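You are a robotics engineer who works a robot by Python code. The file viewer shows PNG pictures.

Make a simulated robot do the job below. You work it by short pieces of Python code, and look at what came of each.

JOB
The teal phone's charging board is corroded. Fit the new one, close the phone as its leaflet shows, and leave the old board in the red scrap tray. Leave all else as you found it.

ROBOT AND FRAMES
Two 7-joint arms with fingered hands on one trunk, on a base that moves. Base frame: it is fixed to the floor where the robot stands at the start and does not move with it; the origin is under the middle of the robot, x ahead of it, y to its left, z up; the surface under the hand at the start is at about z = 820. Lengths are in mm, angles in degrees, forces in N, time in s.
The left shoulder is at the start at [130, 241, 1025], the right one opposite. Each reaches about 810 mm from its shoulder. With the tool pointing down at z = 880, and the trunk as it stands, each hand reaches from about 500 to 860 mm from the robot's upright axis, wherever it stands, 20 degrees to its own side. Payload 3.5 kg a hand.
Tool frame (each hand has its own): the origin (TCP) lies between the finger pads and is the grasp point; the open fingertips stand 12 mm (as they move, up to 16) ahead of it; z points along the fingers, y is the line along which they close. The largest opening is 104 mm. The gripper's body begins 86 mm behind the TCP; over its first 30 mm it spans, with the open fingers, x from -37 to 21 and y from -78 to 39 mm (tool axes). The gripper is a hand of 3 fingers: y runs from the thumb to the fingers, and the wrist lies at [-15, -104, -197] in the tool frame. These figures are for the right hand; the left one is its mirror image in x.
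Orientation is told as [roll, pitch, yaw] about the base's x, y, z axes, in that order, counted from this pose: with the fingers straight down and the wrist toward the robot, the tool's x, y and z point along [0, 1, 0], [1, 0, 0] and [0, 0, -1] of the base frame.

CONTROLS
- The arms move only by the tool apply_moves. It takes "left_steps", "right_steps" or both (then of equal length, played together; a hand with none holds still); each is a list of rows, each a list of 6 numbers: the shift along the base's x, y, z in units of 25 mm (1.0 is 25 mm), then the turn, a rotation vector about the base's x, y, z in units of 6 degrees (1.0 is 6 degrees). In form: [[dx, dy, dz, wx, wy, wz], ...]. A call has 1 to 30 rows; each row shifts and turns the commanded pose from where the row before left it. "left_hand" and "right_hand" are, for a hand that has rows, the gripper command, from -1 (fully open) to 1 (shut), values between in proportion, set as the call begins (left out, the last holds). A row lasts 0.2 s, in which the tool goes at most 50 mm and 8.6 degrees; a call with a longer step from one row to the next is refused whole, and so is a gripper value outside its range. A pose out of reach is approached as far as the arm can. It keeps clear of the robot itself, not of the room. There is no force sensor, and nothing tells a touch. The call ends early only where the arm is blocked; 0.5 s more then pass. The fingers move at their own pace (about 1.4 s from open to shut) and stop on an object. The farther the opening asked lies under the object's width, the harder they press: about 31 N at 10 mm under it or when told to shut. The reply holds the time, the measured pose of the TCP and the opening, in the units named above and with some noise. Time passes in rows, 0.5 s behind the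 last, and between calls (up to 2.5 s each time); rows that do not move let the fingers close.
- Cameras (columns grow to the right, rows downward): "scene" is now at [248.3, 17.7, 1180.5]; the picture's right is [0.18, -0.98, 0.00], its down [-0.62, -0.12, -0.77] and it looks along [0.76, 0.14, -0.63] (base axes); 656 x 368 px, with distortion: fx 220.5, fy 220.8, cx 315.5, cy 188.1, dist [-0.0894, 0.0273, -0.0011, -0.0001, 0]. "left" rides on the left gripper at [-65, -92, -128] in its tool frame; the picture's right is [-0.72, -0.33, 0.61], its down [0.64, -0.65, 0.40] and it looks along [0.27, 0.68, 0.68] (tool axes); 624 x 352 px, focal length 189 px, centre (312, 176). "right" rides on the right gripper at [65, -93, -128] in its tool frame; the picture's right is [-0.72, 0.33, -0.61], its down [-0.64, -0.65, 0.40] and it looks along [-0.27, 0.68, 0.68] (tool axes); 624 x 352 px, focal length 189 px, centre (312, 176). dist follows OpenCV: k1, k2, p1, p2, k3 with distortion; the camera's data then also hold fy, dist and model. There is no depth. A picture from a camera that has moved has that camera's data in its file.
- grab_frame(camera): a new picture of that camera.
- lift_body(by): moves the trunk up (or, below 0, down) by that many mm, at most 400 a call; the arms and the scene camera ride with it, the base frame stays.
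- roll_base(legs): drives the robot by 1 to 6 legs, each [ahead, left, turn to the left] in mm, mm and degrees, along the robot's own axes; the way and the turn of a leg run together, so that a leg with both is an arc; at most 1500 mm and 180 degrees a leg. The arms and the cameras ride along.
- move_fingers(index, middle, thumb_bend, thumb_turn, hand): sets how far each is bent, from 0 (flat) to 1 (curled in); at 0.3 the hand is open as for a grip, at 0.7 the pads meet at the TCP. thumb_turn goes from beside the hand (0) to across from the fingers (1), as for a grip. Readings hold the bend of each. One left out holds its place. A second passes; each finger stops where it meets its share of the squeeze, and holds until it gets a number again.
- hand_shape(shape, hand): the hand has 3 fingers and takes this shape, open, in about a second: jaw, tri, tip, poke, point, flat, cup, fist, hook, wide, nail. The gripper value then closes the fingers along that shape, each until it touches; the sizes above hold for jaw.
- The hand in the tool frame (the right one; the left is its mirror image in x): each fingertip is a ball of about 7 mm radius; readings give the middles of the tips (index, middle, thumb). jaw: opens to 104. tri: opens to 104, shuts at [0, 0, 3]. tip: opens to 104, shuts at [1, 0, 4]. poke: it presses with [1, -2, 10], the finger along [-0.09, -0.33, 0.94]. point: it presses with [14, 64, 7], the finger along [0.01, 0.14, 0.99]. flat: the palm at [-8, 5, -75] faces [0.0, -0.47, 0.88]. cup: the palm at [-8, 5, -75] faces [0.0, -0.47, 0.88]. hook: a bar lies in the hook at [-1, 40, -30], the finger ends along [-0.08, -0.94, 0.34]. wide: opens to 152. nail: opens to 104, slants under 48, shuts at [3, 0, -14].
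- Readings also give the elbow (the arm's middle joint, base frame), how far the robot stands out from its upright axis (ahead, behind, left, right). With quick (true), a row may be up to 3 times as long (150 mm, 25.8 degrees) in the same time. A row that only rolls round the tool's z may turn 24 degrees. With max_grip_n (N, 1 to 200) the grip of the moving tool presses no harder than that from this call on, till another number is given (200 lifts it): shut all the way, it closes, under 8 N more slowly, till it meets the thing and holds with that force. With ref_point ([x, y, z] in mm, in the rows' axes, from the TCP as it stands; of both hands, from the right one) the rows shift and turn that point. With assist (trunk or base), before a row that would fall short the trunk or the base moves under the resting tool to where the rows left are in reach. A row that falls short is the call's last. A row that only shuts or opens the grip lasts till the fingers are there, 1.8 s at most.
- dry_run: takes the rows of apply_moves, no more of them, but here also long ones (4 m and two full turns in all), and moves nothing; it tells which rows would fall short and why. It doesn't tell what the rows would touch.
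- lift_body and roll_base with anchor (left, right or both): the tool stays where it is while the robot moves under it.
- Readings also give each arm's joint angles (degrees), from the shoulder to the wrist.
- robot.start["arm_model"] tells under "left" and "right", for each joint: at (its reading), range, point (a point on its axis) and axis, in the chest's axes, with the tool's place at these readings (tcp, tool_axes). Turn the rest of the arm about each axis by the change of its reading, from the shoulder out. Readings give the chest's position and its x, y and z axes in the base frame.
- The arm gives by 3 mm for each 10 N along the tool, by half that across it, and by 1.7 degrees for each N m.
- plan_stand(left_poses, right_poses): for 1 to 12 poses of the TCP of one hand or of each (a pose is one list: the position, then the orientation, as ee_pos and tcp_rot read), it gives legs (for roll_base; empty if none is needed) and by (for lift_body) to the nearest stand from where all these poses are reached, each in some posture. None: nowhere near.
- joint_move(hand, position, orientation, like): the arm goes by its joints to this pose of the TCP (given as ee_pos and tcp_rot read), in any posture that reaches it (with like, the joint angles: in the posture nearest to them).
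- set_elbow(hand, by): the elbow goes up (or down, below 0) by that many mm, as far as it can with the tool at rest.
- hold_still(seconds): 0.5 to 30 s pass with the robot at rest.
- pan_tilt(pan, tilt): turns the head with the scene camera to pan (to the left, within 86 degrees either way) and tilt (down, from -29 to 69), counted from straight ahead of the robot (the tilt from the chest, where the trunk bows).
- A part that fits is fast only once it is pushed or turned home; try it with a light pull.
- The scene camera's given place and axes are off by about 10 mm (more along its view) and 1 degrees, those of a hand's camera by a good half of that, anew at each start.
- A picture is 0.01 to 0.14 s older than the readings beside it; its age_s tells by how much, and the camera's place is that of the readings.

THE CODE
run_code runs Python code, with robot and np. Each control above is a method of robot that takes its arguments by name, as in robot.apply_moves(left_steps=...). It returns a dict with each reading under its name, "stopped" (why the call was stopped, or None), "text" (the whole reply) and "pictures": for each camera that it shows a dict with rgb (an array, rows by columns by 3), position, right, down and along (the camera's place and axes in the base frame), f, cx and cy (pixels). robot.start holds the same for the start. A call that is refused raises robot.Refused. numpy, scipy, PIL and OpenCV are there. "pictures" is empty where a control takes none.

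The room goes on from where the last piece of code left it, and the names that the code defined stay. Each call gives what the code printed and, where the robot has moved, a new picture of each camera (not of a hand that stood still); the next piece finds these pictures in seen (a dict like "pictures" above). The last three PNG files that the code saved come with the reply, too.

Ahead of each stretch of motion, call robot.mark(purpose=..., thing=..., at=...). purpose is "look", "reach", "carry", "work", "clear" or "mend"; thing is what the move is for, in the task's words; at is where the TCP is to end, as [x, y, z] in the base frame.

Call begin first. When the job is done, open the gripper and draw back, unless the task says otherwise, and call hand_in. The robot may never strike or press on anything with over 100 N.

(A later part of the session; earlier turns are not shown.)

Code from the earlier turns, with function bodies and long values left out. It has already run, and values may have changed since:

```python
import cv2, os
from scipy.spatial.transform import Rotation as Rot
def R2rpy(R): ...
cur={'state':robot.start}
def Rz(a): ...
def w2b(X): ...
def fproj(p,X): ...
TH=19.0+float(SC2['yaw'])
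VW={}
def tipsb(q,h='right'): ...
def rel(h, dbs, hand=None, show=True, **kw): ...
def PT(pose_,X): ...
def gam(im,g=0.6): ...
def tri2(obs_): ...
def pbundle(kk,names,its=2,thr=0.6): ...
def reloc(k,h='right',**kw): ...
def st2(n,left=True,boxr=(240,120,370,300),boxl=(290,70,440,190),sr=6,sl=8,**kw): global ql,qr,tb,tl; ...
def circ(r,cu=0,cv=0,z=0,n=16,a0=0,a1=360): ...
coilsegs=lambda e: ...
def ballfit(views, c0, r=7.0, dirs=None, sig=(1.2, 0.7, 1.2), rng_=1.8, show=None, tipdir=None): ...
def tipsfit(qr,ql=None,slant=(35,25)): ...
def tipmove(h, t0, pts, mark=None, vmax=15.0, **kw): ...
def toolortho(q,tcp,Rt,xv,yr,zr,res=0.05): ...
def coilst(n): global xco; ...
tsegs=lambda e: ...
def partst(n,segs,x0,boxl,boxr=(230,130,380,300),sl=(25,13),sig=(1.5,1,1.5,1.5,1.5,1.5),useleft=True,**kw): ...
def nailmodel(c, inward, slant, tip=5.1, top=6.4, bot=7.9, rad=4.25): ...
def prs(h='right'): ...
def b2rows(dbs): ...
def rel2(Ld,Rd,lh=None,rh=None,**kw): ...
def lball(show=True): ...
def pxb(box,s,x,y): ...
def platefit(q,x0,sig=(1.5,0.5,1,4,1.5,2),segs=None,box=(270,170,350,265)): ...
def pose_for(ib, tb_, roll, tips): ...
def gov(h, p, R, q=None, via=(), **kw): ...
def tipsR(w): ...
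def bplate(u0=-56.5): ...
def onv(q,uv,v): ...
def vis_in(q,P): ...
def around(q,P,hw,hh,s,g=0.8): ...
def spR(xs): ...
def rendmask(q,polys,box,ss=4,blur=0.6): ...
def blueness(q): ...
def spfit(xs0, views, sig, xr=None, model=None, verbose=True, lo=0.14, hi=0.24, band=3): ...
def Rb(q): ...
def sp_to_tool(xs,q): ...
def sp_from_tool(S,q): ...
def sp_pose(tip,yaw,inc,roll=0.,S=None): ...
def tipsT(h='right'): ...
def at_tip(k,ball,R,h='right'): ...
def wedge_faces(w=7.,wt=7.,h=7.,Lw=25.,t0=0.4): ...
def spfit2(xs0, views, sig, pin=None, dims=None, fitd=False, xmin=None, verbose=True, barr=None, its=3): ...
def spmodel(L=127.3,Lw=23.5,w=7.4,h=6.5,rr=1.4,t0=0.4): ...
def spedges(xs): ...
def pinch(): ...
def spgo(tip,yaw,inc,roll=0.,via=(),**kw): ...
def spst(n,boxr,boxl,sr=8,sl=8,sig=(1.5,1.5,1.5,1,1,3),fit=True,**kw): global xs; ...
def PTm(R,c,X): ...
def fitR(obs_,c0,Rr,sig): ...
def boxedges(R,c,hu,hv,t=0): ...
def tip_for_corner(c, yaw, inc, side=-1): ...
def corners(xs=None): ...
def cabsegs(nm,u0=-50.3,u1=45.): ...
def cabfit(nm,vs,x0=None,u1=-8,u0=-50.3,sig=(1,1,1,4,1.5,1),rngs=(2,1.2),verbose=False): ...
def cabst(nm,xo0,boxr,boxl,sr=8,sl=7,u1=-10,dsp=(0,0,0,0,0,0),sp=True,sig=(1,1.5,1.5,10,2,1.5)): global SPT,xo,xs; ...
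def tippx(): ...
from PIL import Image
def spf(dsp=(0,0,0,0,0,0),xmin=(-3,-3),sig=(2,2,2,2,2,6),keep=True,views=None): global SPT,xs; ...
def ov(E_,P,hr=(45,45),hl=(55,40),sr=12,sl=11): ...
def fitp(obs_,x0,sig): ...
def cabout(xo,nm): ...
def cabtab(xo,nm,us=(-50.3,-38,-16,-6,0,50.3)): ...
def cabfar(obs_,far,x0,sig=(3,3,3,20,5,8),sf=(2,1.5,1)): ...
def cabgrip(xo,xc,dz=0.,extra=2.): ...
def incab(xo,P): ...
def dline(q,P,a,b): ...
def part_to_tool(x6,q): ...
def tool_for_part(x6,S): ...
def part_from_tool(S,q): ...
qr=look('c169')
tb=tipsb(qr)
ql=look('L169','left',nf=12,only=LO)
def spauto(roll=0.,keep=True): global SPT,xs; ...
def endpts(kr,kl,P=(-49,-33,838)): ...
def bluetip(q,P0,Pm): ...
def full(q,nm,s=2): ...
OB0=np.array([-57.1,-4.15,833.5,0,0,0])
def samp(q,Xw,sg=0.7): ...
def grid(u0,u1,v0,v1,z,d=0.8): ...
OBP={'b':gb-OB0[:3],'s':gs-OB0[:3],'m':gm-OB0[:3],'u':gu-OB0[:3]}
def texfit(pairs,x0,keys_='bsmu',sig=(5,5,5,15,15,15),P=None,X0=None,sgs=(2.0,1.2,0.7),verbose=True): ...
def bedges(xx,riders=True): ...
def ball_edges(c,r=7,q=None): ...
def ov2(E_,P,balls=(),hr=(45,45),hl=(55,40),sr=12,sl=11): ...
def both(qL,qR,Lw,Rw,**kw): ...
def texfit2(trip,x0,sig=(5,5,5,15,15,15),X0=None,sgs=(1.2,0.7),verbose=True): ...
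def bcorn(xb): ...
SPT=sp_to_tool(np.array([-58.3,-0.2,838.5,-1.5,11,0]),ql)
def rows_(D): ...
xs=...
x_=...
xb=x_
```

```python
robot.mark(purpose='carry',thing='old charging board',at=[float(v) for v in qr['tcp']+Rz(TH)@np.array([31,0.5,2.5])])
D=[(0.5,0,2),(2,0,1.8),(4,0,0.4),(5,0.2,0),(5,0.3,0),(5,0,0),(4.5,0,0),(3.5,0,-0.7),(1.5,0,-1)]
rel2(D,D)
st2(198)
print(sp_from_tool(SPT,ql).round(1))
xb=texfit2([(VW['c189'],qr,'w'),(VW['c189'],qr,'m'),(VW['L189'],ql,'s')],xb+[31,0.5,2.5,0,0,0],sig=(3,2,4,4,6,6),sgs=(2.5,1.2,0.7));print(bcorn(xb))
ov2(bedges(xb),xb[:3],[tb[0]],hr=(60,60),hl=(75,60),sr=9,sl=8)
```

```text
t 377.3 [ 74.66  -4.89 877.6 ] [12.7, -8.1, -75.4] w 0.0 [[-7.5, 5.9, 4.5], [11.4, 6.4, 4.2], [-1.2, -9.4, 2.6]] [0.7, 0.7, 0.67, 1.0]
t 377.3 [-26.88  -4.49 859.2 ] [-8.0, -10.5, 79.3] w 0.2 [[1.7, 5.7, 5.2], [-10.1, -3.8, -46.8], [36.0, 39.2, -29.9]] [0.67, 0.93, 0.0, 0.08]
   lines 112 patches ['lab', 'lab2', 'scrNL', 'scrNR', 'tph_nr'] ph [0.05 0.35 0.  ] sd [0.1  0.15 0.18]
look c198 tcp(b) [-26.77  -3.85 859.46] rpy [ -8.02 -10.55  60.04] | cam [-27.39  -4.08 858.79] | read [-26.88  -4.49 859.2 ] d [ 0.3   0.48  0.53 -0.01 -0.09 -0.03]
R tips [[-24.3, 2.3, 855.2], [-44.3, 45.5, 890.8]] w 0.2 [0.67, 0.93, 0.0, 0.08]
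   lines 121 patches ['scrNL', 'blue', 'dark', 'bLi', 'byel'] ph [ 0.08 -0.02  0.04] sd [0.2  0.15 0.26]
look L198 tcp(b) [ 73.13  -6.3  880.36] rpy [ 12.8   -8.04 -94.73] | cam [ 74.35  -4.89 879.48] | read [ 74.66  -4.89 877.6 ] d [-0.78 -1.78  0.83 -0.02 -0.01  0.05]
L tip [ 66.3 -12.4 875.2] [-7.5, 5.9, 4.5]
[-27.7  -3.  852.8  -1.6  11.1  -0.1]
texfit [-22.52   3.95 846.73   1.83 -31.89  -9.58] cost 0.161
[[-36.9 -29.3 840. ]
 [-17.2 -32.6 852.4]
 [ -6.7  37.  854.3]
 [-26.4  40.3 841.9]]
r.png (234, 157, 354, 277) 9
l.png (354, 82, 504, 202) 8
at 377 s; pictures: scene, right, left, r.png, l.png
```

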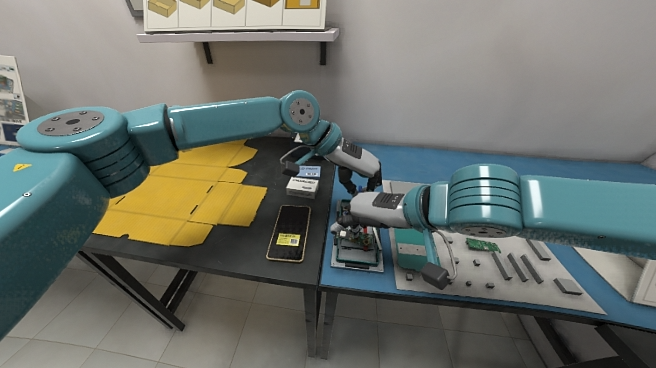

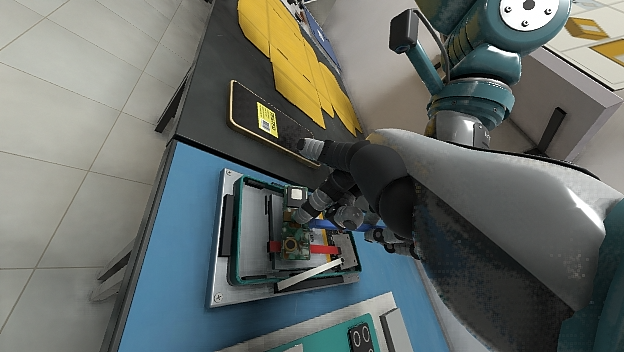

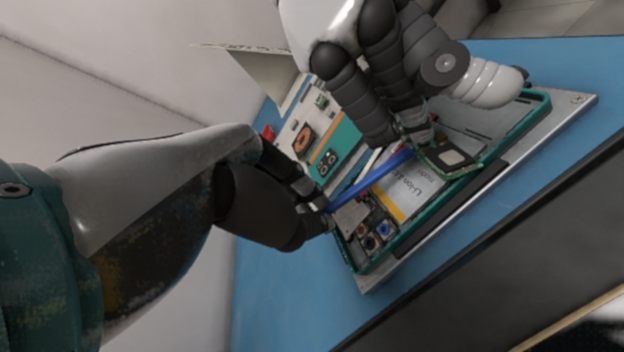

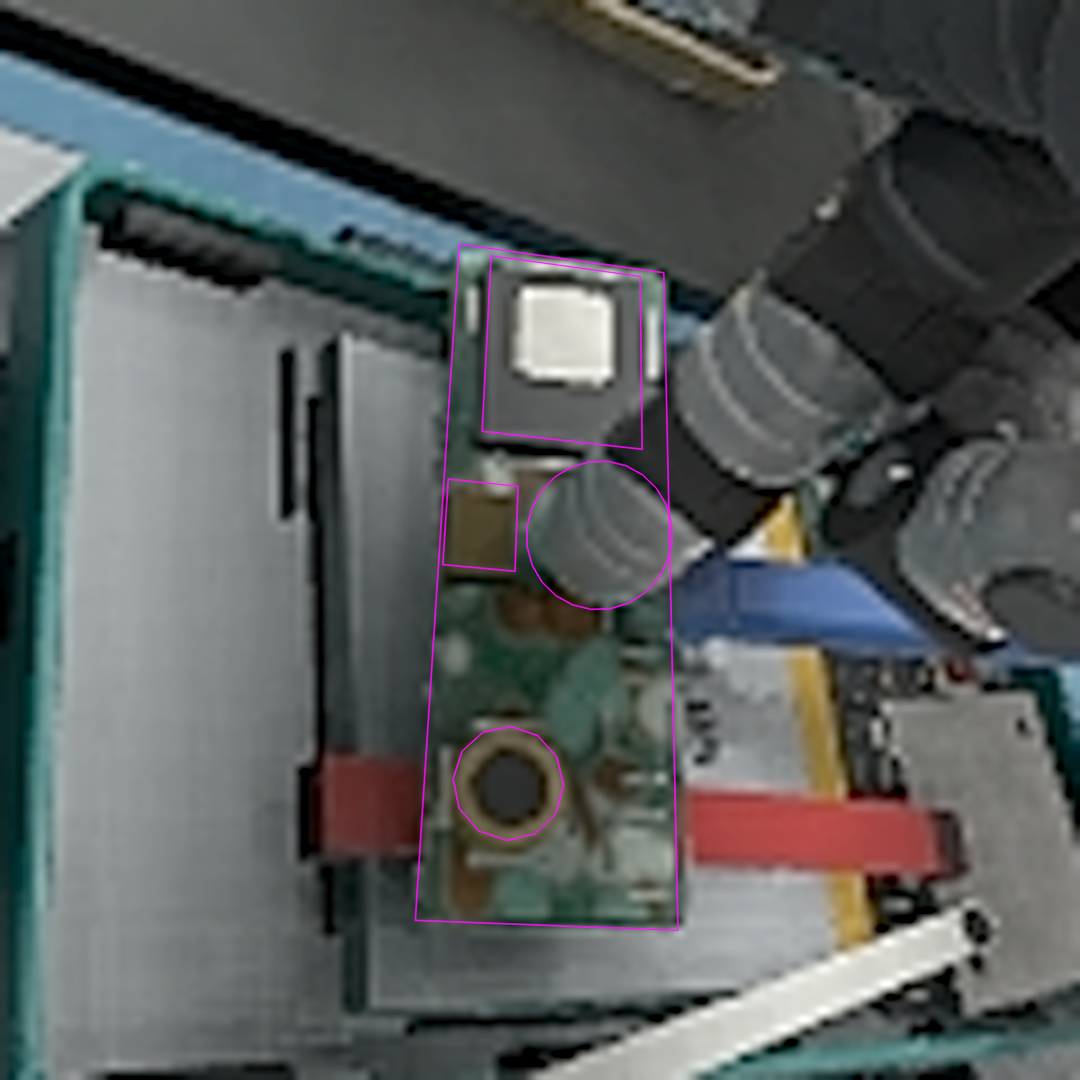

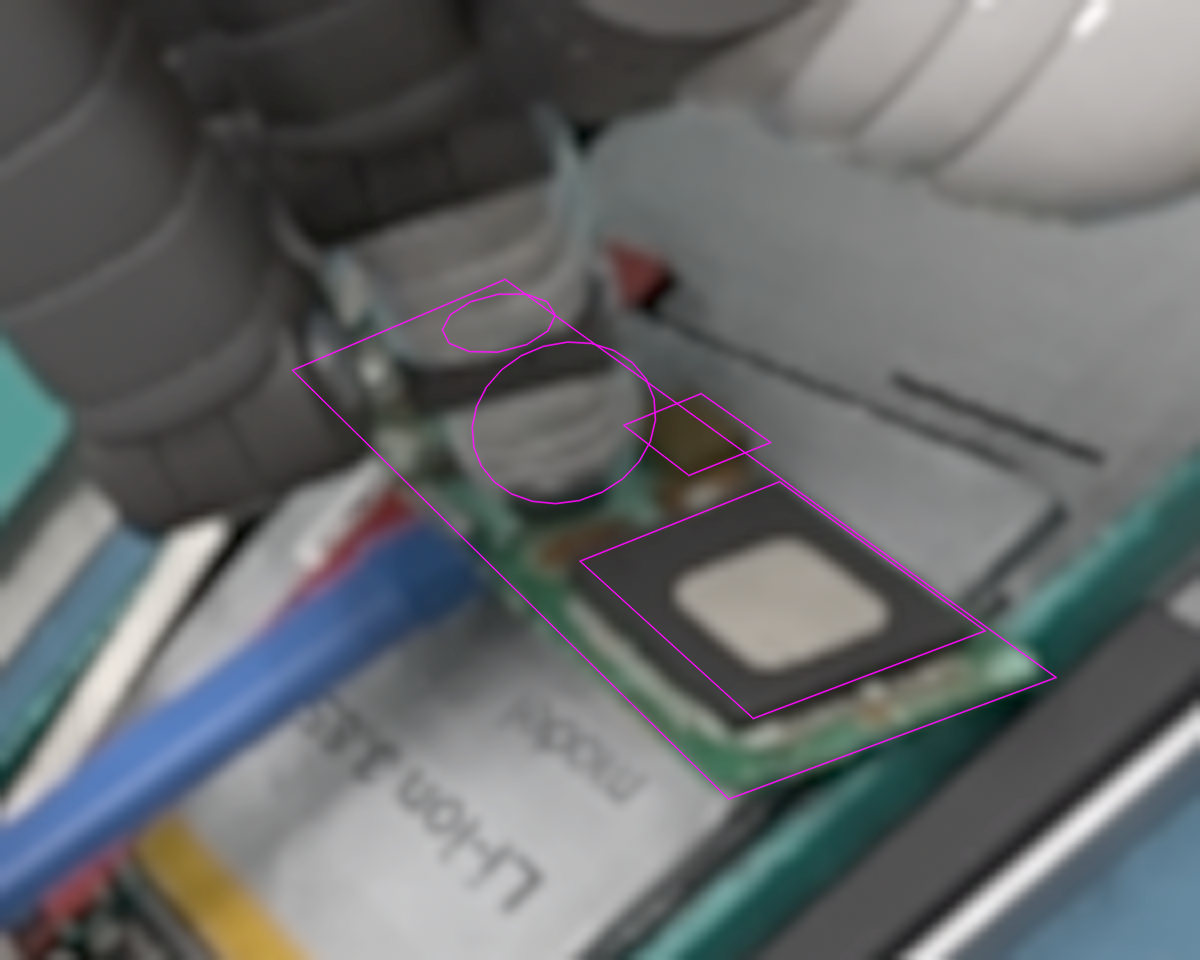

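```python
robot.mark(purpose='clear',thing='old charging board',at=[float(v) for v in ql['tcp']+Rz(TH)@np.array([28,0,-13])])
Ld=[(0,0,-3),(0,0,-4),(1,0,-3),(3,0,-1.5),(4,0,-1),(4,0,-0.5),(4,0,0),(4,0,0),(4,0,0),(4,0,0)]
Rd=[(0,0,0),(0,0,0),(0,0,0),(0,0,0),(0,0,0),(0,0,0),(0,0,0),(0,0,3),(0,0,6),(0,0,5)]
rel2(Ld,Rd)
st2(199)
print(sp_from_tool(SPT,ql).round(1))
xb=texfit2([(VW['c189'],qr,'w'),(VW['c189'],qr,'m'),(VW['L189'],ql,'s')],[-21,3.5,841.3,2,-1,-9],sig=(3,2,2,3,4,6),sgs=(2.5,1.2,0.7));print(bcorn(xb))
ov2(bedges(xb),xb[:3],[tb[0]],hr=(60,60),hl=(75,60),sr=9,sl=8)
```

```text
t 380.0 [101.28  -6.03 865.  ] [12.6, -8.1, -75.4] w 0.0 [[-7.5, 5.9, 4.5], [11.4, 7.2, 3.7], [0.3, -9.5, 2.5]] [0.7, 0.7, 0.67, 1.0]
t 380.0 [-27.53  -5.43 874.9 ] [-8.0, -10.5, 79.3] w 0.2 [[1.2, 6.6, 4.4], [-10.1, -3.8, -46.8], [36.0, 39.2, -29.9]] [0.67, 0.93, 0.0, 0.09]
   lines 114 patches ['lab', 'lab2', 'scrNL', 'scrNR', 'tph_nr'] ph [0.05 0.35 0.  ] sd [0.12 0.15 0.19]
look c199 tcp(b) [-26.95  -3.84 875.  ] rpy [ -8.07 -10.69  60.  ] | cam [-26.42  -5.3  875.49] | read [-27.53  -5.43 874.9 ] d [-1.11  1.21 -0.6  -0.05 -0.11  0.04]
R tips [[-23.8, 2.8, 871.8], [-44.5, 45.5, 906.4]] w 0.2 [0.67, 0.93, 0.0, 0.09]
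   lines 114 patches ['scrFL', 'blue', 'dark', 'pcb', 'bLi', 'bmod', 'byel'] ph [ 0.3  -0.03  0.07] sd [0.23 0.11 0.21]
look L199 tcp(b) [101.07  -7.45 866.79] rpy [ 12.59  -8.14 -94.65] | cam [101.39  -5.79 865.78] | read [101.28  -6.03 865.  ] d [ 0.21 -1.71  0.99 -0.03  0.01  0.05]
L tip [ 94.2 -13.6 861.7] [-7.5, 5.9, 4.5]
[  0.1  -4.3 839.6  -1.5  10.9  -0.1]
texfit [-25.73   2.2  842.73  -3.22  -3.01  -8.19] cost 0.306
[[-41.6 -31.  844.1]
 [-18.4 -34.4 845.4]
 [ -8.2  35.2 841.4]
 [-31.4  38.5 840.2]]
r.png (217, 165, 337, 285) 9
l.png (383, 36, 533, 156) 8
at 380 s; pictures: scene, right, left, r.png, l.png
```

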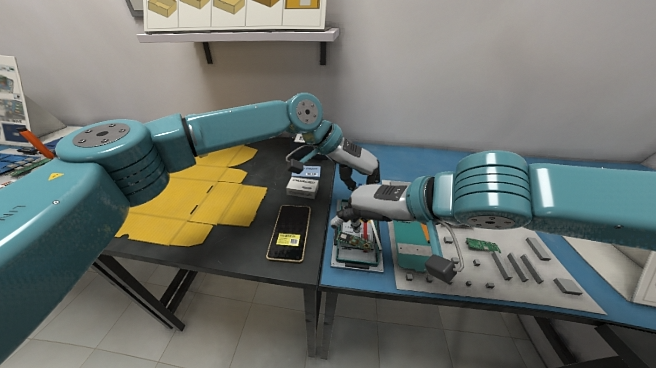

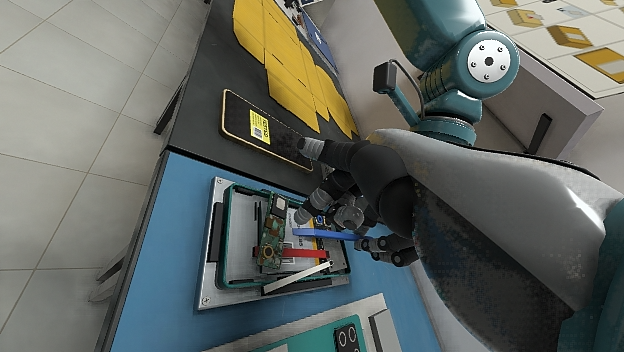

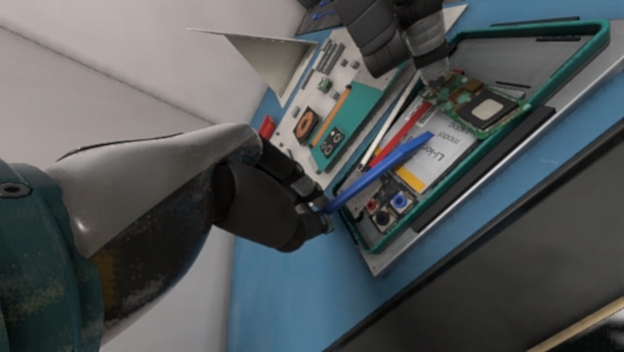

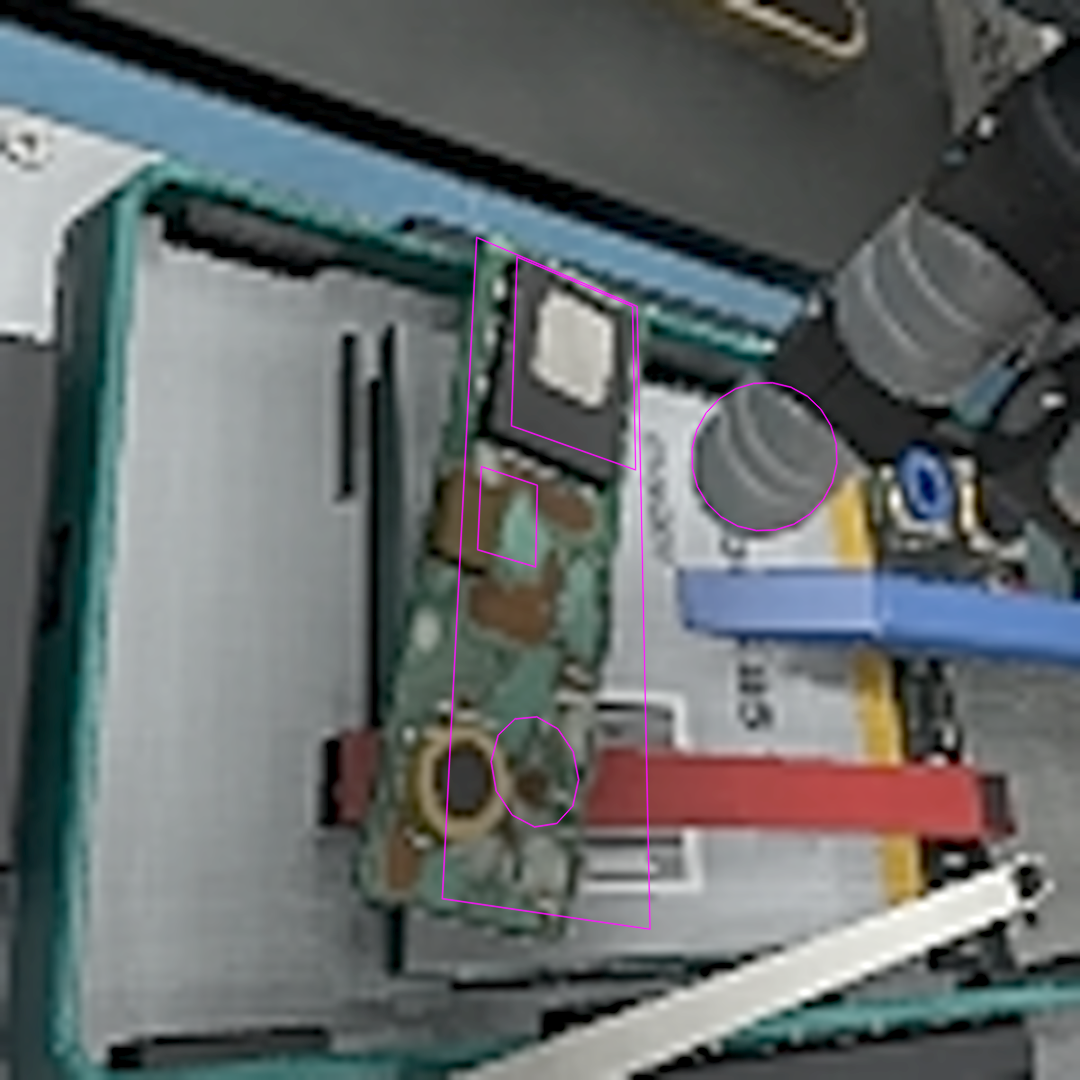

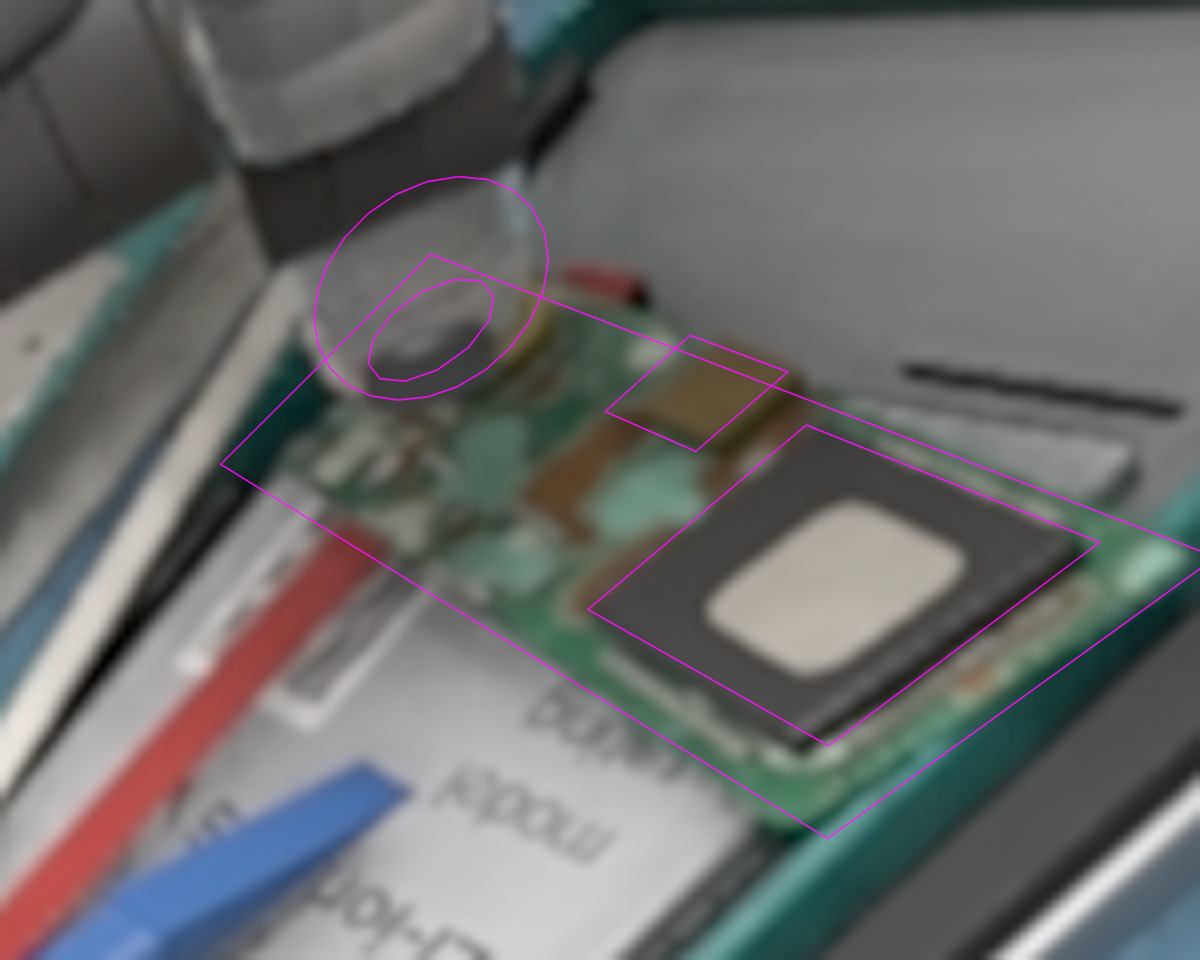

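```python
gb2=grid(-66,-46,-20,3,833.5);gb2=gb2[~((gb2[:,0]<-58)&(gb2[:,1]>-11))];OBP['c']=gb2-OB0[:3]
xb=texfit2([(VW['c189'],qr,'s'),(VW['c189'],qr,'m'),(VW['c189'],qr,'bu'),(VW['L189'],ql,'s'),(VW['L189'],ql,'cu')],[-27,2,840.5,2,0,-17],sig=(3,2,2,3,4,6),sgs=(2.5,1.2,0.7));print(bcorn(xb))
tight=(3,3,.02,.02,.02,3)
for k,tr in (('board',[(VW['c189'],qr,'b')]),('boardL',[(VW['L189'],ql,'c')]),('usb',[(VW['c189'],qr,'u')]),('spk',[(VW['c189'],qr,'s')]),('spkL',[(VW['L189'],ql,'s')])):
    x_=texfit2(tr,xb,sig=(3,3,.02,.02,.02,.05 if k=='usb' else 3),verbose=False);P_=OBP[tr[0][2]].mean(0);print(k,(w2b(PT(x_,P_))-w2b(PT(xb,P_))).round(2),round(x_[5]-xb[5],2))
x_=texfit2([(VW['c189'],qr,'m')],xb,sig=(3,3,.02,.02,.02,.02),verbose=False);print('mot',(x_-xb).round(2))
spauto()
ov2(bedges(xb)+spedges(xs),xb[:3],[],hr=(50,50),hl=(75,60),sr=11,sl=8)
```

```text
texfit [-27.14   2.82 839.71   3.97  -4.12 -12.5 ] cost 0.861
[[-45.2 -29.2 836.5]
 [-22.3 -34.2 838.2]
 [ -7.4  34.4 843.1]
 [-30.3  39.5 841.4]]
board [[ 0.25  0.17 -0.  ]] -0.1
boardL [[0.04 0.06 0.  ]] 1.31
usb [[0.27 1.04 0.  ]] 0.0
spk [[ 0.01  0.01 -0.  ]] -0.03
spkL [[-0.06 -0.07  0.  ]] -0.42
mot [-0.22 -0.1   0.    0.    0.    0.  ]
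auto [  0.3   0.9 837.7  -4.2  11.8   0. ] [0.17, 0.17] 104.8 | pred [  0.1  -4.3 839.6  -1.5  10.9  -0.1]
spudger [  0.12   1.13 837.62  -3.47  13.21  -0.67] sd [0.04 0.04 0.05 0.07 0.08 0.58] cost 406
[[-0.1, -2.36, 837.66], [0.34, 4.62, 837.58]]
r.png (224, 175, 324, 275) 11
l.png (387, 37, 537, 157) 8
at 380 s; pictures: r.png, l.png
```

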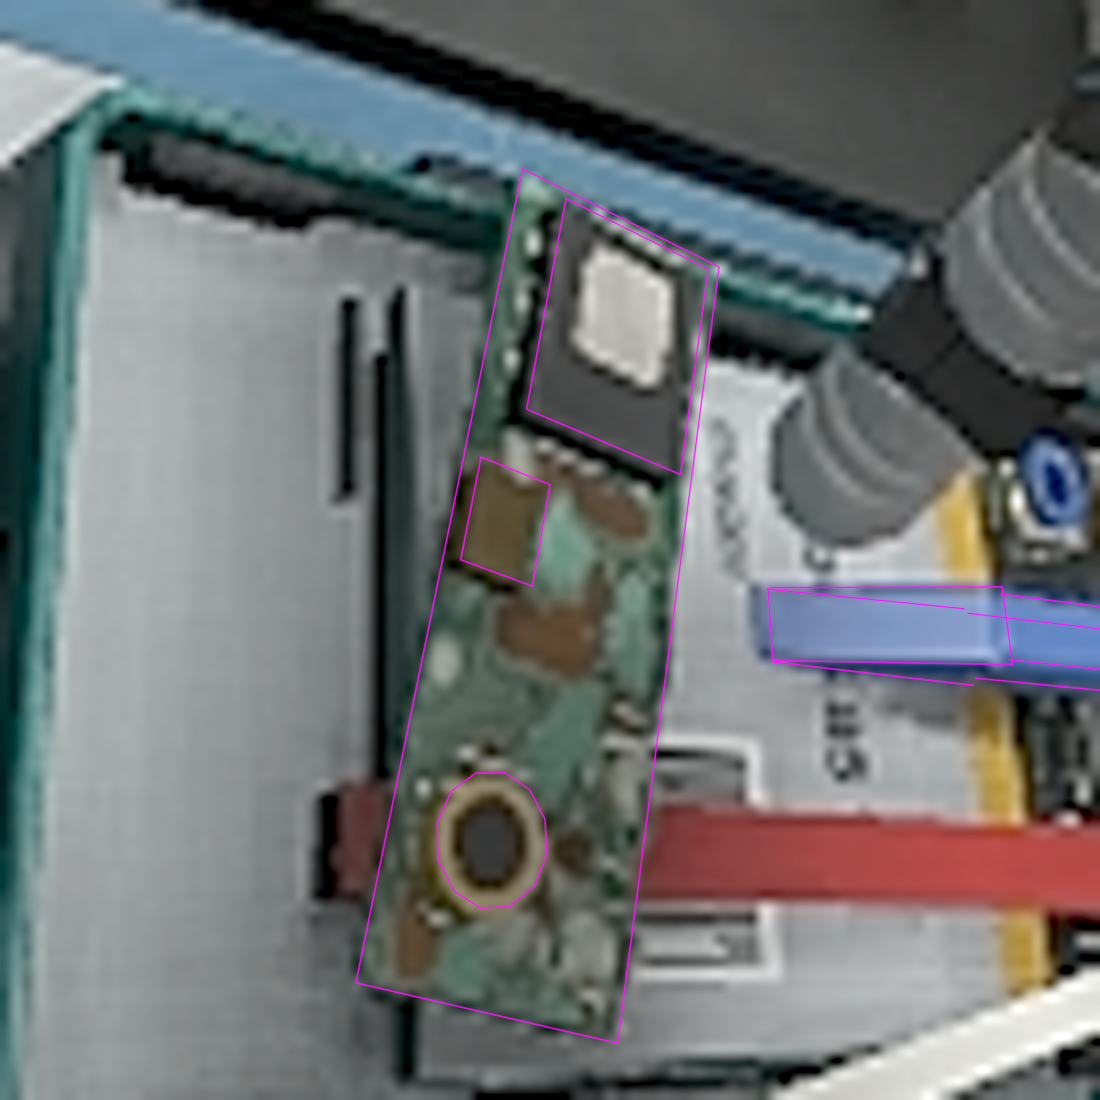

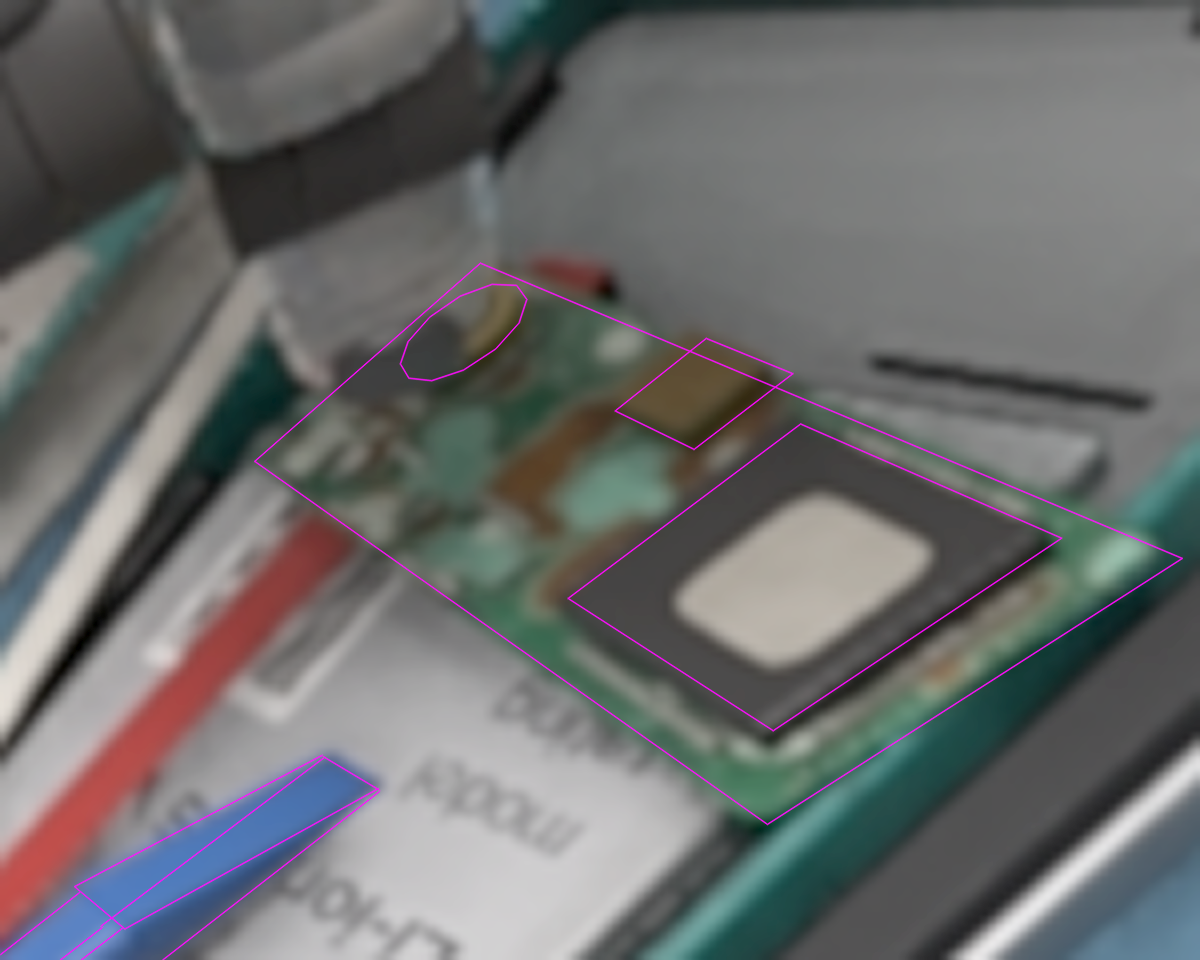

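```python
print([k for k in cur['state'].keys()])
for k,q in VW.items():
    s=q.get('state') if isinstance(q,dict) else None
    if s and k.startswith('c') and s.get('right_shape',s.get('right_hand_shape'))=='nail':
        print(k,s['right_width'],s['right_fingertips'],s['right_bend'],R2rpy(Rz(-TH)@q['Rt']).round(0))
```

```text
[[2.6, 22.8, -14.2], [-8.8, -4.7, -47.7], [2.0, -23.8, -15.6]] [0.7, 0.93, 0.5, 1.0] [ 0.  1. -0.]
c80 32.6 [[2.1, 22.4, -15.2], [-8.8, -4.7, -47.7], [2.0, -23.8, -15.6]] [0.7, 0.93, 0.5, 1.0] [ 0.  2. -0.]
c81 32.6 [[1.6, 24.3, -13.2], [-8.8, -4.7, -47.7], [2.0, -23.8, -15.6]] [0.68, 0.93, 0.5, 1.0] [ 0.  2. -0.]
c82 32.2 [[1.8, 23.0, -14.4], [-8.8, -4.7, -47.7], [2.0, -23.8, -15.6]] [0.7, 0.93, 0.5, 1.0] [ 0.  2. -0.]
c83 42.4 [[0.7, 27.9, -14.1], [-8.8, -4.7, -47.7], [1.2, -28.9, -15.3]] [0.63, 0.93, 0.42, 1.0] [ 0.  2. -0.]
c84 42.4 [[0.7, 27.9, -14.1], [-8.8, -4.7, -47.7], [1.2, -28.9, -15.3]] [0.63, 0.93, 0.42, 1.0] [ 0.  1. -0.]
c85 39.6 [[1.5, 27.0, -12.8], [-8.8, -4.7, -47.7], [2.3, -27.8, -14.8]] [0.65, 0.93, 0.43, 1.0] [ 0. -2. -0.]
c86 31.4 [[1.5, 22.8, -13.9], [-9.0, -2.1, -55.1], [1.2, -24.0, -14.4]] [0.7, 0.98, 0.5, 1.0] [ 0. -2. -0.]
c87 22.3 [[2.3, 17.8, -13.7], [-9.2, -3.7, -48.0], [2.7, -20.3, -15.6]] [0.72, 0.94, 0.5, 1.0] [ 0. -2. -0.]
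c88 41.6 [[1.1, 28.2, -13.9], [-9.2, -3.7, -48.0], [1.4, -27.7, -15.0]] [0.64, 0.93, 0.42, 1.0] [ 0. -2. -0.]
c89 41.6 [[1.1, 28.2, -13.9], [-9.2, -3.7, -48.0], [1.4, -27.7, -15.0]] [0.64, 0.93, 0.42, 1.0] [ 0. -2. -0.]
c90 41.6 [[1.1, 28.2, -13.9], [-9.2, -3.7, -48.0], [1.4, -27.7, -15.0]] [0.64, 0.93, 0.42, 1.0] [ 0. -2. -0.]
c91 40.2 [[1.4, 27.1, -13.6], [-8.8, -3.2, -47.4], [1.1, -27.3, -15.4]] [0.65, 0.93, 0.44, 1.0] [20.  4.  6.]
c92 40.2 [[1.4, 27.1, -13.6], [-8.8, -3.2, -47.4], [1.1, -27.3, -15.4]] [0.65, 0.93, 0.44, 1.0] [20.  4.  6.]
c93 40.3 [[1.4, 27.1, -13.6], [-8.8, -3.2, -47.4], [1.1, -27.3, -15.4]] [0.65, 0.93, 0.44, 1.0] [21. -2. -1.]
c94 31.8 [[1.8, 23.3, -13.6], [-9.3, -3.8, -54.5], [1.6, -24.1, -14.9]] [0.7, 0.97, 0.5, 1.0] [21. -2. -1.]
c94b 31.8 [[1.8, 23.3, -13.6], [-9.3, -3.8, -54.5], [1.6, -24.1, -14.9]] [0.7, 0.97, 0.5, 1.0] [21. -2. -1.]
c95 26.4 [[2.3, 20.2, -13.8], [-7.5, -3.4, -48.3], [2.3, -20.7, -14.7]] [0.71, 0.94, 0.5, 1.0] [21. -2. -1.]
c96 43.4 [[0.9, 29.7, -13.2], [-8.2, -3.7, -48.1], [0.8, -30.5, -15.2]] [0.62, 0.93, 0.4, 1.0] [ 0. -4. -0.]
c97 43.4 [[0.9, 29.7, -13.2], [-8.2, -3.7, -48.1], [0.8, -30.5, -15.2]] [0.62, 0.93, 0.4, 1.0] [ 0. -4.  0.]
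c98 25.5 [[2.1, 18.1, -14.2], [-8.2, -4.1, -48.0], [2.4, -21.2, -14.7]] [0.72, 0.93, 0.5, 1.0] [0. 8. 0.]
c99 25.2 [[1.8, 19.3, -14.2], [-8.2, -4.1, -48.0], [3.5, -19.2, -14.5]] [0.71, 0.93, 0.5, 1.0] [ 0.  7. -0.]
c100 27.9 [[1.6, 22.8, -12.9], [-8.2, -4.1, -48.0], [3.5, -19.2, -14.5]] [0.69, 0.93, 0.5, 1.0] [ 0.  7. -0.]
c101 26.9 [[1.3, 22.6, -12.4], [-8.2, -4.1, -48.0], [3.5, -19.2, -14.5]] [0.7, 0.93, 0.5, 1.0] [ 0.  7. -0.]
c102 25.0 [[2.7, 19.2, -14.1], [-8.2, -4.1, -48.0], [3.5, -19.2, -14.5]] [0.72, 0.93, 0.5, 1.0] [-0.  8. -0.]
c103 25.2 [[3.1, 20.0, -14.5], [-8.2, -4.1, -48.0], [3.5, -19.2, -14.5]] [0.71, 0.93, 0.5, 1.0] [ 0.  8. -0.]
c104 43.9 [[1.2, 29.0, -14.5], [-8.2, -4.1, -48.0], [0.0, -29.5, -14.5]] [0.62, 0.93, 0.4, 1.0] [-0. -4. -0.]
c105 43.9 [[1.2, 29.0, -14.5], [-8.2, -4.1, -48.0], [0.0, -29.5, -14.5]] [0.62, 0.93, 0.4, 1.0] [-0. -3. -0.]
c113 30.2 [[1.7, 22.1, -14.1], [-9.0, -3.9, -46.6], [2.1, -23.2, -14.9]] [0.7, 0.93, 0.5, 1.0] [-0.  6. -0.]
c114 17.6 [[2.2, 18.7, -14.4], [-9.3, -2.2, -58.8], [3.3, -11.2, -17.4]] [0.72, 1.0, 0.5, 1.0] [-0.  6.  0.]
c115 16.2 [[2.7, 14.5, -14.0], [-9.1, -4.0, -48.1], [2.9, -16.9, -15.3]] [0.73, 0.93, 0.5, 1.0] [ 0. -0.  0.]
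c115b 16.2 [[2.7, 14.5, -14.0], [-9.1, -4.0, -48.1], [2.9, -16.9, -15.3]] [0.73, 0.93, 0.5, 1.0] [ 0. -0.  0.]
c116 19.4 [[3.9, 16.9, -13.8], [-8.8, -3.0, -48.0], [3.0, -17.0, -14.4]] [0.72, 0.93, 0.5, 1.0] [-0. -0. -0.]
c117 19.7 [[3.9, 16.9, -13.8], [-8.8, -3.0, -48.0], [3.0, -17.0, -14.4]] [0.72, 0.93, 0.5, 1.0] [-0. -0. -0.]
c117v 19.7 [[3.9, 16.9, -13.8], [-8.8, -3.0, -48.0], [3.0, -17.0, -14.4]] [0.72, 0.93, 0.5, 1.0] [-0. -0. -0.]
c118 4.9 [[4.3, 10.6, -13.2], [-8.4, -2.8, -57.2], [3.4, -8.6, -16.4]] [0.75, 1.0, 0.5, 1.0] [-0. -0. -0.]
c119 4.2 [[2.5, 9.5, -14.4], [-8.0, -2.1, -57.5], [3.0, -9.4, -14.9]] [0.75, 1.0, 0.5, 1.0] [-0. -0. -0.]
c120 20.2 [[1.8, 16.9, -13.5], [-8.8, -4.0, -48.4], [2.6, -17.8, -15.2]] [0.72, 0.94, 0.5, 1.0] [ 0. -0. -0.]
c121 20.3 [[1.8, 16.9, -13.5], [-8.6, -3.9, -47.0], [2.6, -17.8, -15.2]] [0.72, 0.93, 0.5, 1.0] [ 0. -0.  0.]
c122 20.3 [[1.8, 16.9, -13.5], [-8.6, -3.9, -47.0], [2.6, -17.8, -15.2]] [0.72, 0.93, 0.5, 1.0] [ 0. -0.  0.]
c123 20.3 [[1.8, 16.9, -13.5], [-8.6, -3.9, -47.0], [2.6, -17.8, -15.2]] [0.72, 0.93, 0.5, 1.0] [ 0. -0.  0.]
c124 20.3 [[1.8, 16.9, -13.5], [-8.6, -3.9, -47.0], [2.6, -17.8, -15.2]] [0.72, 0.93, 0.5, 1.0] [ 0. -0.  0.]
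c125 20.3 [[1.8, 16.9, -13.5], [-8.6, -3.9, -47.0], [2.6, -17.8, -15.2]] [0.72, 0.93, 0.5, 1.0] [-0.  4.  0.]
c126 20.3 [[1.8, 16.9, -13.5], [-8.6, -3.9, -47.0], [2.6, -17.8, -15.2]] [0.72, 0.93, 0.5, 1.0] [  1. -20. -24.]
c127 20.3 [[1.8, 16.9, -13.5], [-8.6, -3.9, -47.0], [2.6, -17.8, -15.2]] [0.72, 0.93, 0.5, 1.0] [  0. -19. -24.]
c128 20.3 [[1.8, 16.9, -13.5], [-8.6, -3.9, -47.0], [2.6, -17.8, -15.2]] [0.72, 0.93, 0.5, 1.0] [  1. -19. -24.]
c129 20.3 [[1.8, 16.9, -13.5], [-8.6, -3.9, -47.0], [2.6, -17.8, -15.2]] [0.72, 0.93, 0.5, 1.0] [  0. -19. -24.]
c130 20.3 [[1.8, 16.9, -13.5], [-8.6, -3.9, -47.0], [2.6, -17.8, -15.2]] [0.72, 0.93, 0.5, 1.0] [  0. -19. -24.]
c131 19.7 [[1.8, 16.9, -13.5], [-8.6, -3.9, -47.0], [3.0, -17.6, -14.9]] [0.72, 0.93, 0.5, 1.0] [  1. -19. -24.]
c132 24.5 [[1.9, 18.7, -14.5], [-10.1, -2.1, -46.9], [1.8, -20.0, -15.3]] [0.71, 0.93, 0.5, 1.0] [-0.  0. -0.]
c133 24.5 [[1.9, 18.7, -14.5], [-10.1, -2.1, -46.9], [1.8, -20.0, -15.3]] [0.71, 0.93, 0.5, 1.0] [-0. -0. -0.]
c134 24.5 [[1.9, 18.7, -14.5], [-10.1, -2.1, -46.9], [1.8, -20.0, -15.3]] [0.71, 0.93, 0.5, 1.0] [-0. -0. -0.]
c135 24.5 [[1.9, 18.7, -14.5], [-10.1, -2.1, -46.9], [1.8, -20.0, -15.3]] [0.71, 0.93, 0.5, 1.0] [-0. -0. -0.]
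c136 24.5 [[1.9, 18.7, -14.5], [-10.1, -2.1, -46.9], [1.8, -20.0, -15.3]] [0.71, 0.93, 0.5, 1.0] [-0. -0. -0.]
c137 24.5 [[1.9, 18.7, -14.5], [-10.1, -2.1, -46.9], [1.8, -20.0, -15.3]] [0.71, 0.93, 0.5, 1.0] [-0. -0. -0.]
c138 0.0 [[5.2, 4.9, -13.1], [-9.2, -3.1, -52.3], [3.0, -7.6, -15.6]] [0.76, 0.96, 0.5, 1.0] [-0. -0. -0.]
c139 0.0 [[4.5, 2.9, -13.7], [-8.6, -4.7, -58.1], [2.9, -9.5, -15.5]] [0.76, 1.0, 0.5, 1.0] [-0.  0. -0.]
c140 0.0 [[4.5, 2.9, -13.7], [-8.6, -4.7, -58.1], [2.7, -9.1, -14.4]] [0.76, 1.0, 0.5, 1.0] [-1. 12. -5.]
c141 22.0 [[2.5, 17.7, -13.9], [-9.3, -3.4, -48.3], [2.4, -18.9, -14.7]] [0.72, 0.93, 0.5, 1.0] [-1. 12. -5.]
c142 23.5 [[1.7, 19.4, -14.3], [-9.3, -3.4, -48.3], [1.3, -20.1, -15.4]] [0.71, 0.93, 0.5, 1.0] [ 0. -0. 90.]
c143 23.5 [[1.7, 19.4, -14.3], [-9.3, -3.4, -48.3], [1.3, -20.1, -15.4]] [0.71, 0.93, 0.5, 1.0] [ 0. -0. 90.]
c144 23.5 [[1.7, 19.4, -14.3], [-9.3, -3.4, -48.3], [1.3, -20.1, -15.4]] [0.71, 0.93, 0.5, 1.0] [ 0. -0. 90.]
c145 23.5 [[1.7, 19.4, -14.3], [-9.3, -3.4, -48.3], [1.3, -20.1, -15.4]] [0.71, 0.93, 0.5, 1.0] [ 0.  0. 90.]
c146 23.5 [[1.7, 19.4, -14.3], [-9.3, -3.4, -48.3], [1.3, -20.1, -15.4]] [0.71, 0.93, 0.5, 1.0] [ 0.  0. 90.]
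c147 23.5 [[1.7, 19.4, -14.3], [-9.3, -3.4, -48.3], [1.3, -20.1, -15.4]] [0.71, 0.93, 0.5, 1.0] [ 0. -0. 90.]
c148 23.6 [[1.7, 19.4, -14.3], [-9.3, -3.4, -48.3], [1.3, -20.1, -15.4]] [0.71, 0.93, 0.5, 1.0] [ 0. -0. 90.]
c149 23.5 [[1.7, 19.4, -14.3], [-9.3, -3.4, -48.3], [1.3, -20.1, -15.4]] [0.71, 0.93, 0.5, 1.0] [ 0. -0. 90.]
c150 23.5 [[1.7, 19.4, -14.3], [-9.3, -3.4, -48.3], [1.3, -20.1, -15.4]] [0.71, 0.93, 0.5, 1.0] [ 0. -0. 90.]
c151 23.5 [[1.7, 19.4, -14.3], [-9.3, -3.4, -48.3], [1.3, -20.1, -15.4]] [0.71, 0.93, 0.5, 1.0] [ 0. -0. 90.]
c152 5.1 [[4.1, 8.7, -13.3], [-9.4, -3.9, -53.8], [2.9, -11.8, -14.5]] [0.75, 0.98, 0.5, 1.0] [ 0. -0. 90.]
c153 5.0 [[4.1, 8.7, -13.3], [-9.4, -3.9, -53.8], [2.9, -11.8, -14.5]] [0.75, 0.98, 0.5, 1.0] [ 0. -0. 90.]
c154 3.7 [[4.1, 8.5, -14.1], [-9.5, -4.5, -47.9], [3.2, -10.3, -14.8]] [0.75, 0.94, 0.5, 1.0] [ 0. -0. 90.]
c155 23.0 [[2.1, 19.0, -14.4], [-8.6, -4.2, -46.9], [2.4, -20.8, -14.7]] [0.72, 0.93, 0.5, 1.0] [ 0.  0. 90.]
at 380 s; pictures: none, as the robot has not moved
```

```python
ims=[]
for k in ('c115','c121','c142','c155'):
    q=VW[k];t_=tipsb(q);im,box=around(q,(t_[0]+t_[2])/2-[0,0,3],32,32,9,0.55);ims.append(im)
Image.fromarray(np.vstack([np.hstack(ims[:2]),np.hstack(ims[2:])])).save('a.png')
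ims=[]
for k in ('115','121','142','155'):
    if 'L'+k not in VW: continue
    q=VW['L'+k];t_=tipsb(VW['c'+k]);im,box=around(q,(t_[0]+t_[2])/2-[0,0,3],32,32,9,0.55);ims.append(im);print(k,w2b(q['position']).round(0),((t_[0]+t_[2])/2).round(0),im.shape)
Image.fromarray(np.hstack(ims[:2]) if len(ims)<4 else np.vstack([np.hstack(ims[:2]),np.hstack(ims[2:])])).save('b.png')
```

```text
115 [ 41. 190. 957.] [-59.   7. 847.] (576, 576, 3)
121 [-115.    1. 1004.] [ -53. -148.  886.] (576, 252, 3)
142 [-115.   52.  976.] [  1. -27. 863.] (576, 576, 3)
155 [-137.   23.  980.] [-28. -19. 859.] (576, 576, 3)
Traceback (most recent call last):
  File "code368", line 9, in <module>
    Image.fromarray(np.hstack(ims[:2]) if len(ims)<4 else np.vstack([np.hstack(ims[:2]),np.hstack(ims[2:])])).save('b.png')
                                                          ~~~~~~~~~^^^^^^^^^^^^^^^^^^^^^^^^^^^^^^^^^^^^^^^^^
ValueError: all the input array dimensions except for the concatenation axis must match exactly, but along dimension 1, the array at index 0 has size 828 and the array at index 1 has size 1152
at 380 s; pictures: a.png
```

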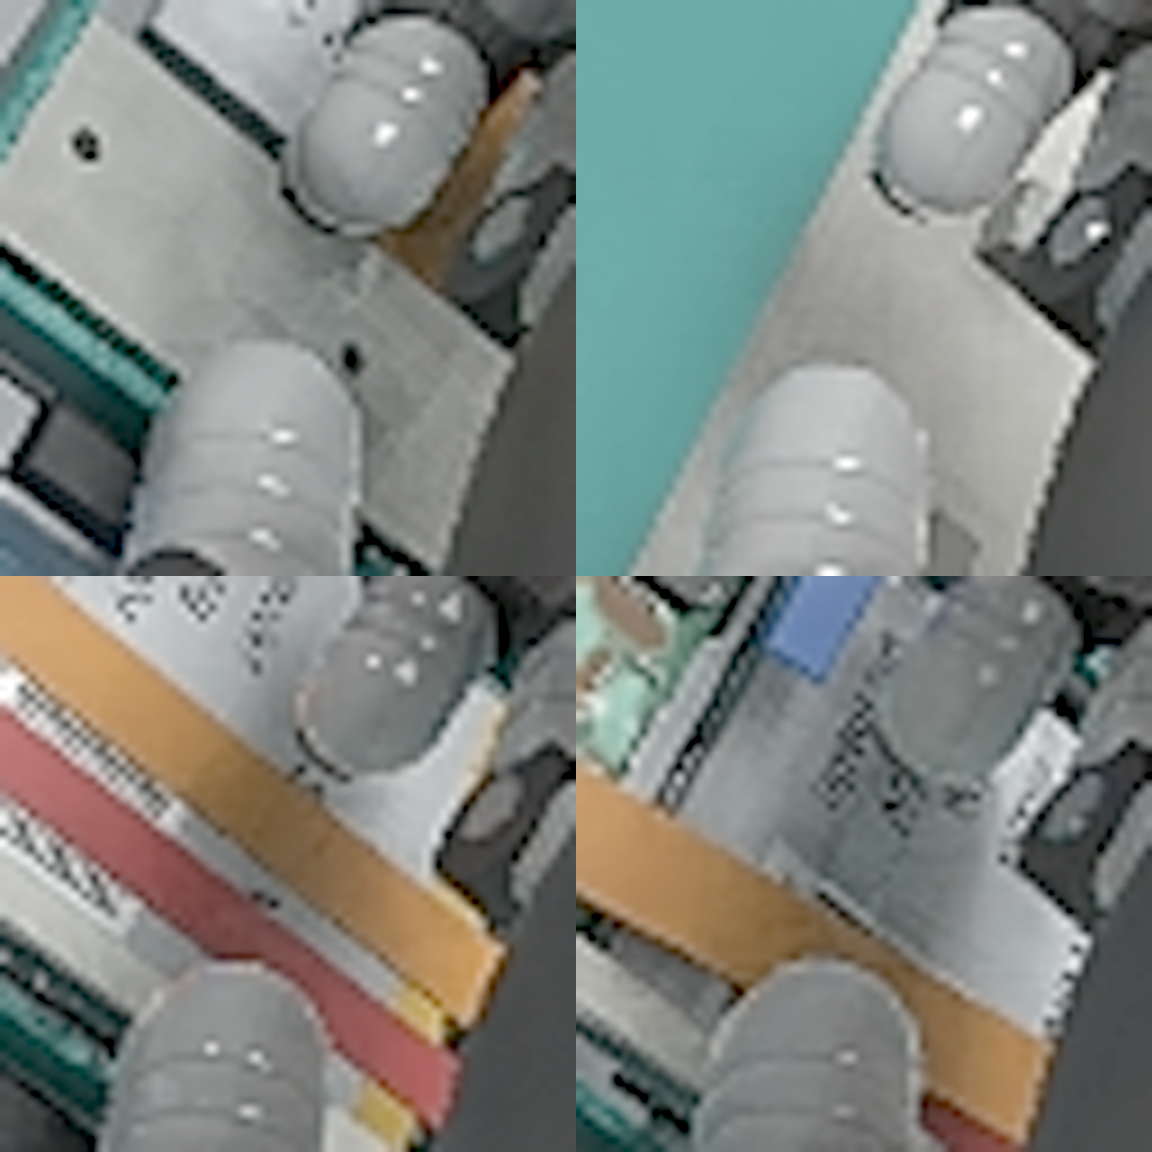

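```python
def relcam(q,X):
    R=Rot.from_euler('xyz',X[3:6],degrees=True).as_matrix();d=R.T@(w2b(q['position'])-X[:3]);return d/np.linalg.norm(d),np.linalg.norm(d)
xbc=np.array([-27.14,2.82,840.2,2.6,-1.5,-12.5])
for nm,q in (('c',qr),('L',ql)):
    d0,r0=relcam(q,xbc);L_=[]
    for k,v in VW.items():
        if k[0]==nm and k[1:4].isdigit() and 120<=int(k[1:4])<=189:
            d,r_=relcam(v,OB0);L_.append((round(np.degrees(np.arccos(d@d0)),1),k,round(r_)))
    print(nm,d0.round(2),round(r0),sorted(L_)[:10])
def rect(q,X,z,s=12,u=(-72,-41),v=(-43,35)):
    U,V=np.meshgrid(np.arange(u[0],u[1],1/s),np.arange(v[1],v[0],-1/s),indexing='ij');P=np.stack([U.ravel(),V.ravel(),np.full(U.size,z)],1)-OB0[:3]
    uv=fproj(q,PT(X,P)).astype(np.float32);im=cv2.remap(np.asarray(q['rgb'],np.float32),uv[:,0].reshape(U.shape),uv[:,1].reshape(U.shape),cv2.INTER_LANCZOS4)
    return gam(np.clip(im[::-1],0,255).astype(np.uint8),0.7)
Image.fromarray(np.vstack([rect(qr,xb,834.5),rect(VW['c198'],np.array([-22.52,3.95,846.73,1.83,-31.89,-9.58]),834.5),rect(VW['c189'],OB0,834.5)])).save('a.png')
```

```text
c [-0.53 -0.4   0.75] 186 [(np.float64(9.2), 'c121', 202), (np.float64(9.2), 'c122', 202), (np.float64(9.2), 'c123', 202), (np.float64(9.2), 'c124', 202), (np.float64(17.0), 'c185', 210), (np.float64(17.0), 'c186', 209), (np.float64(17.1), 'c187', 209), (np.float64(17.1), 'c188', 209), (np.float64(17.1), 'c189', 209), (np.float64(22.9), 'c140', 155)]
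L [0.19 0.69 0.7 ] 165 [(np.float64(5.0), 'L125', 180), (np.float64(5.0), 'L126', 181), (np.float64(9.3), 'L139', 197), (np.float64(9.3), 'L141', 197), (np.float64(10.7), 'L134', 168), (np.float64(11.0), 'L129', 169), (np.float64(11.0), 'L132', 170), (np.float64(11.1), 'L131', 170), (np.float64(11.2), 'L127', 171), (np.float64(11.2), 'L128', 169)]
at 380 s; pictures: a.png
```

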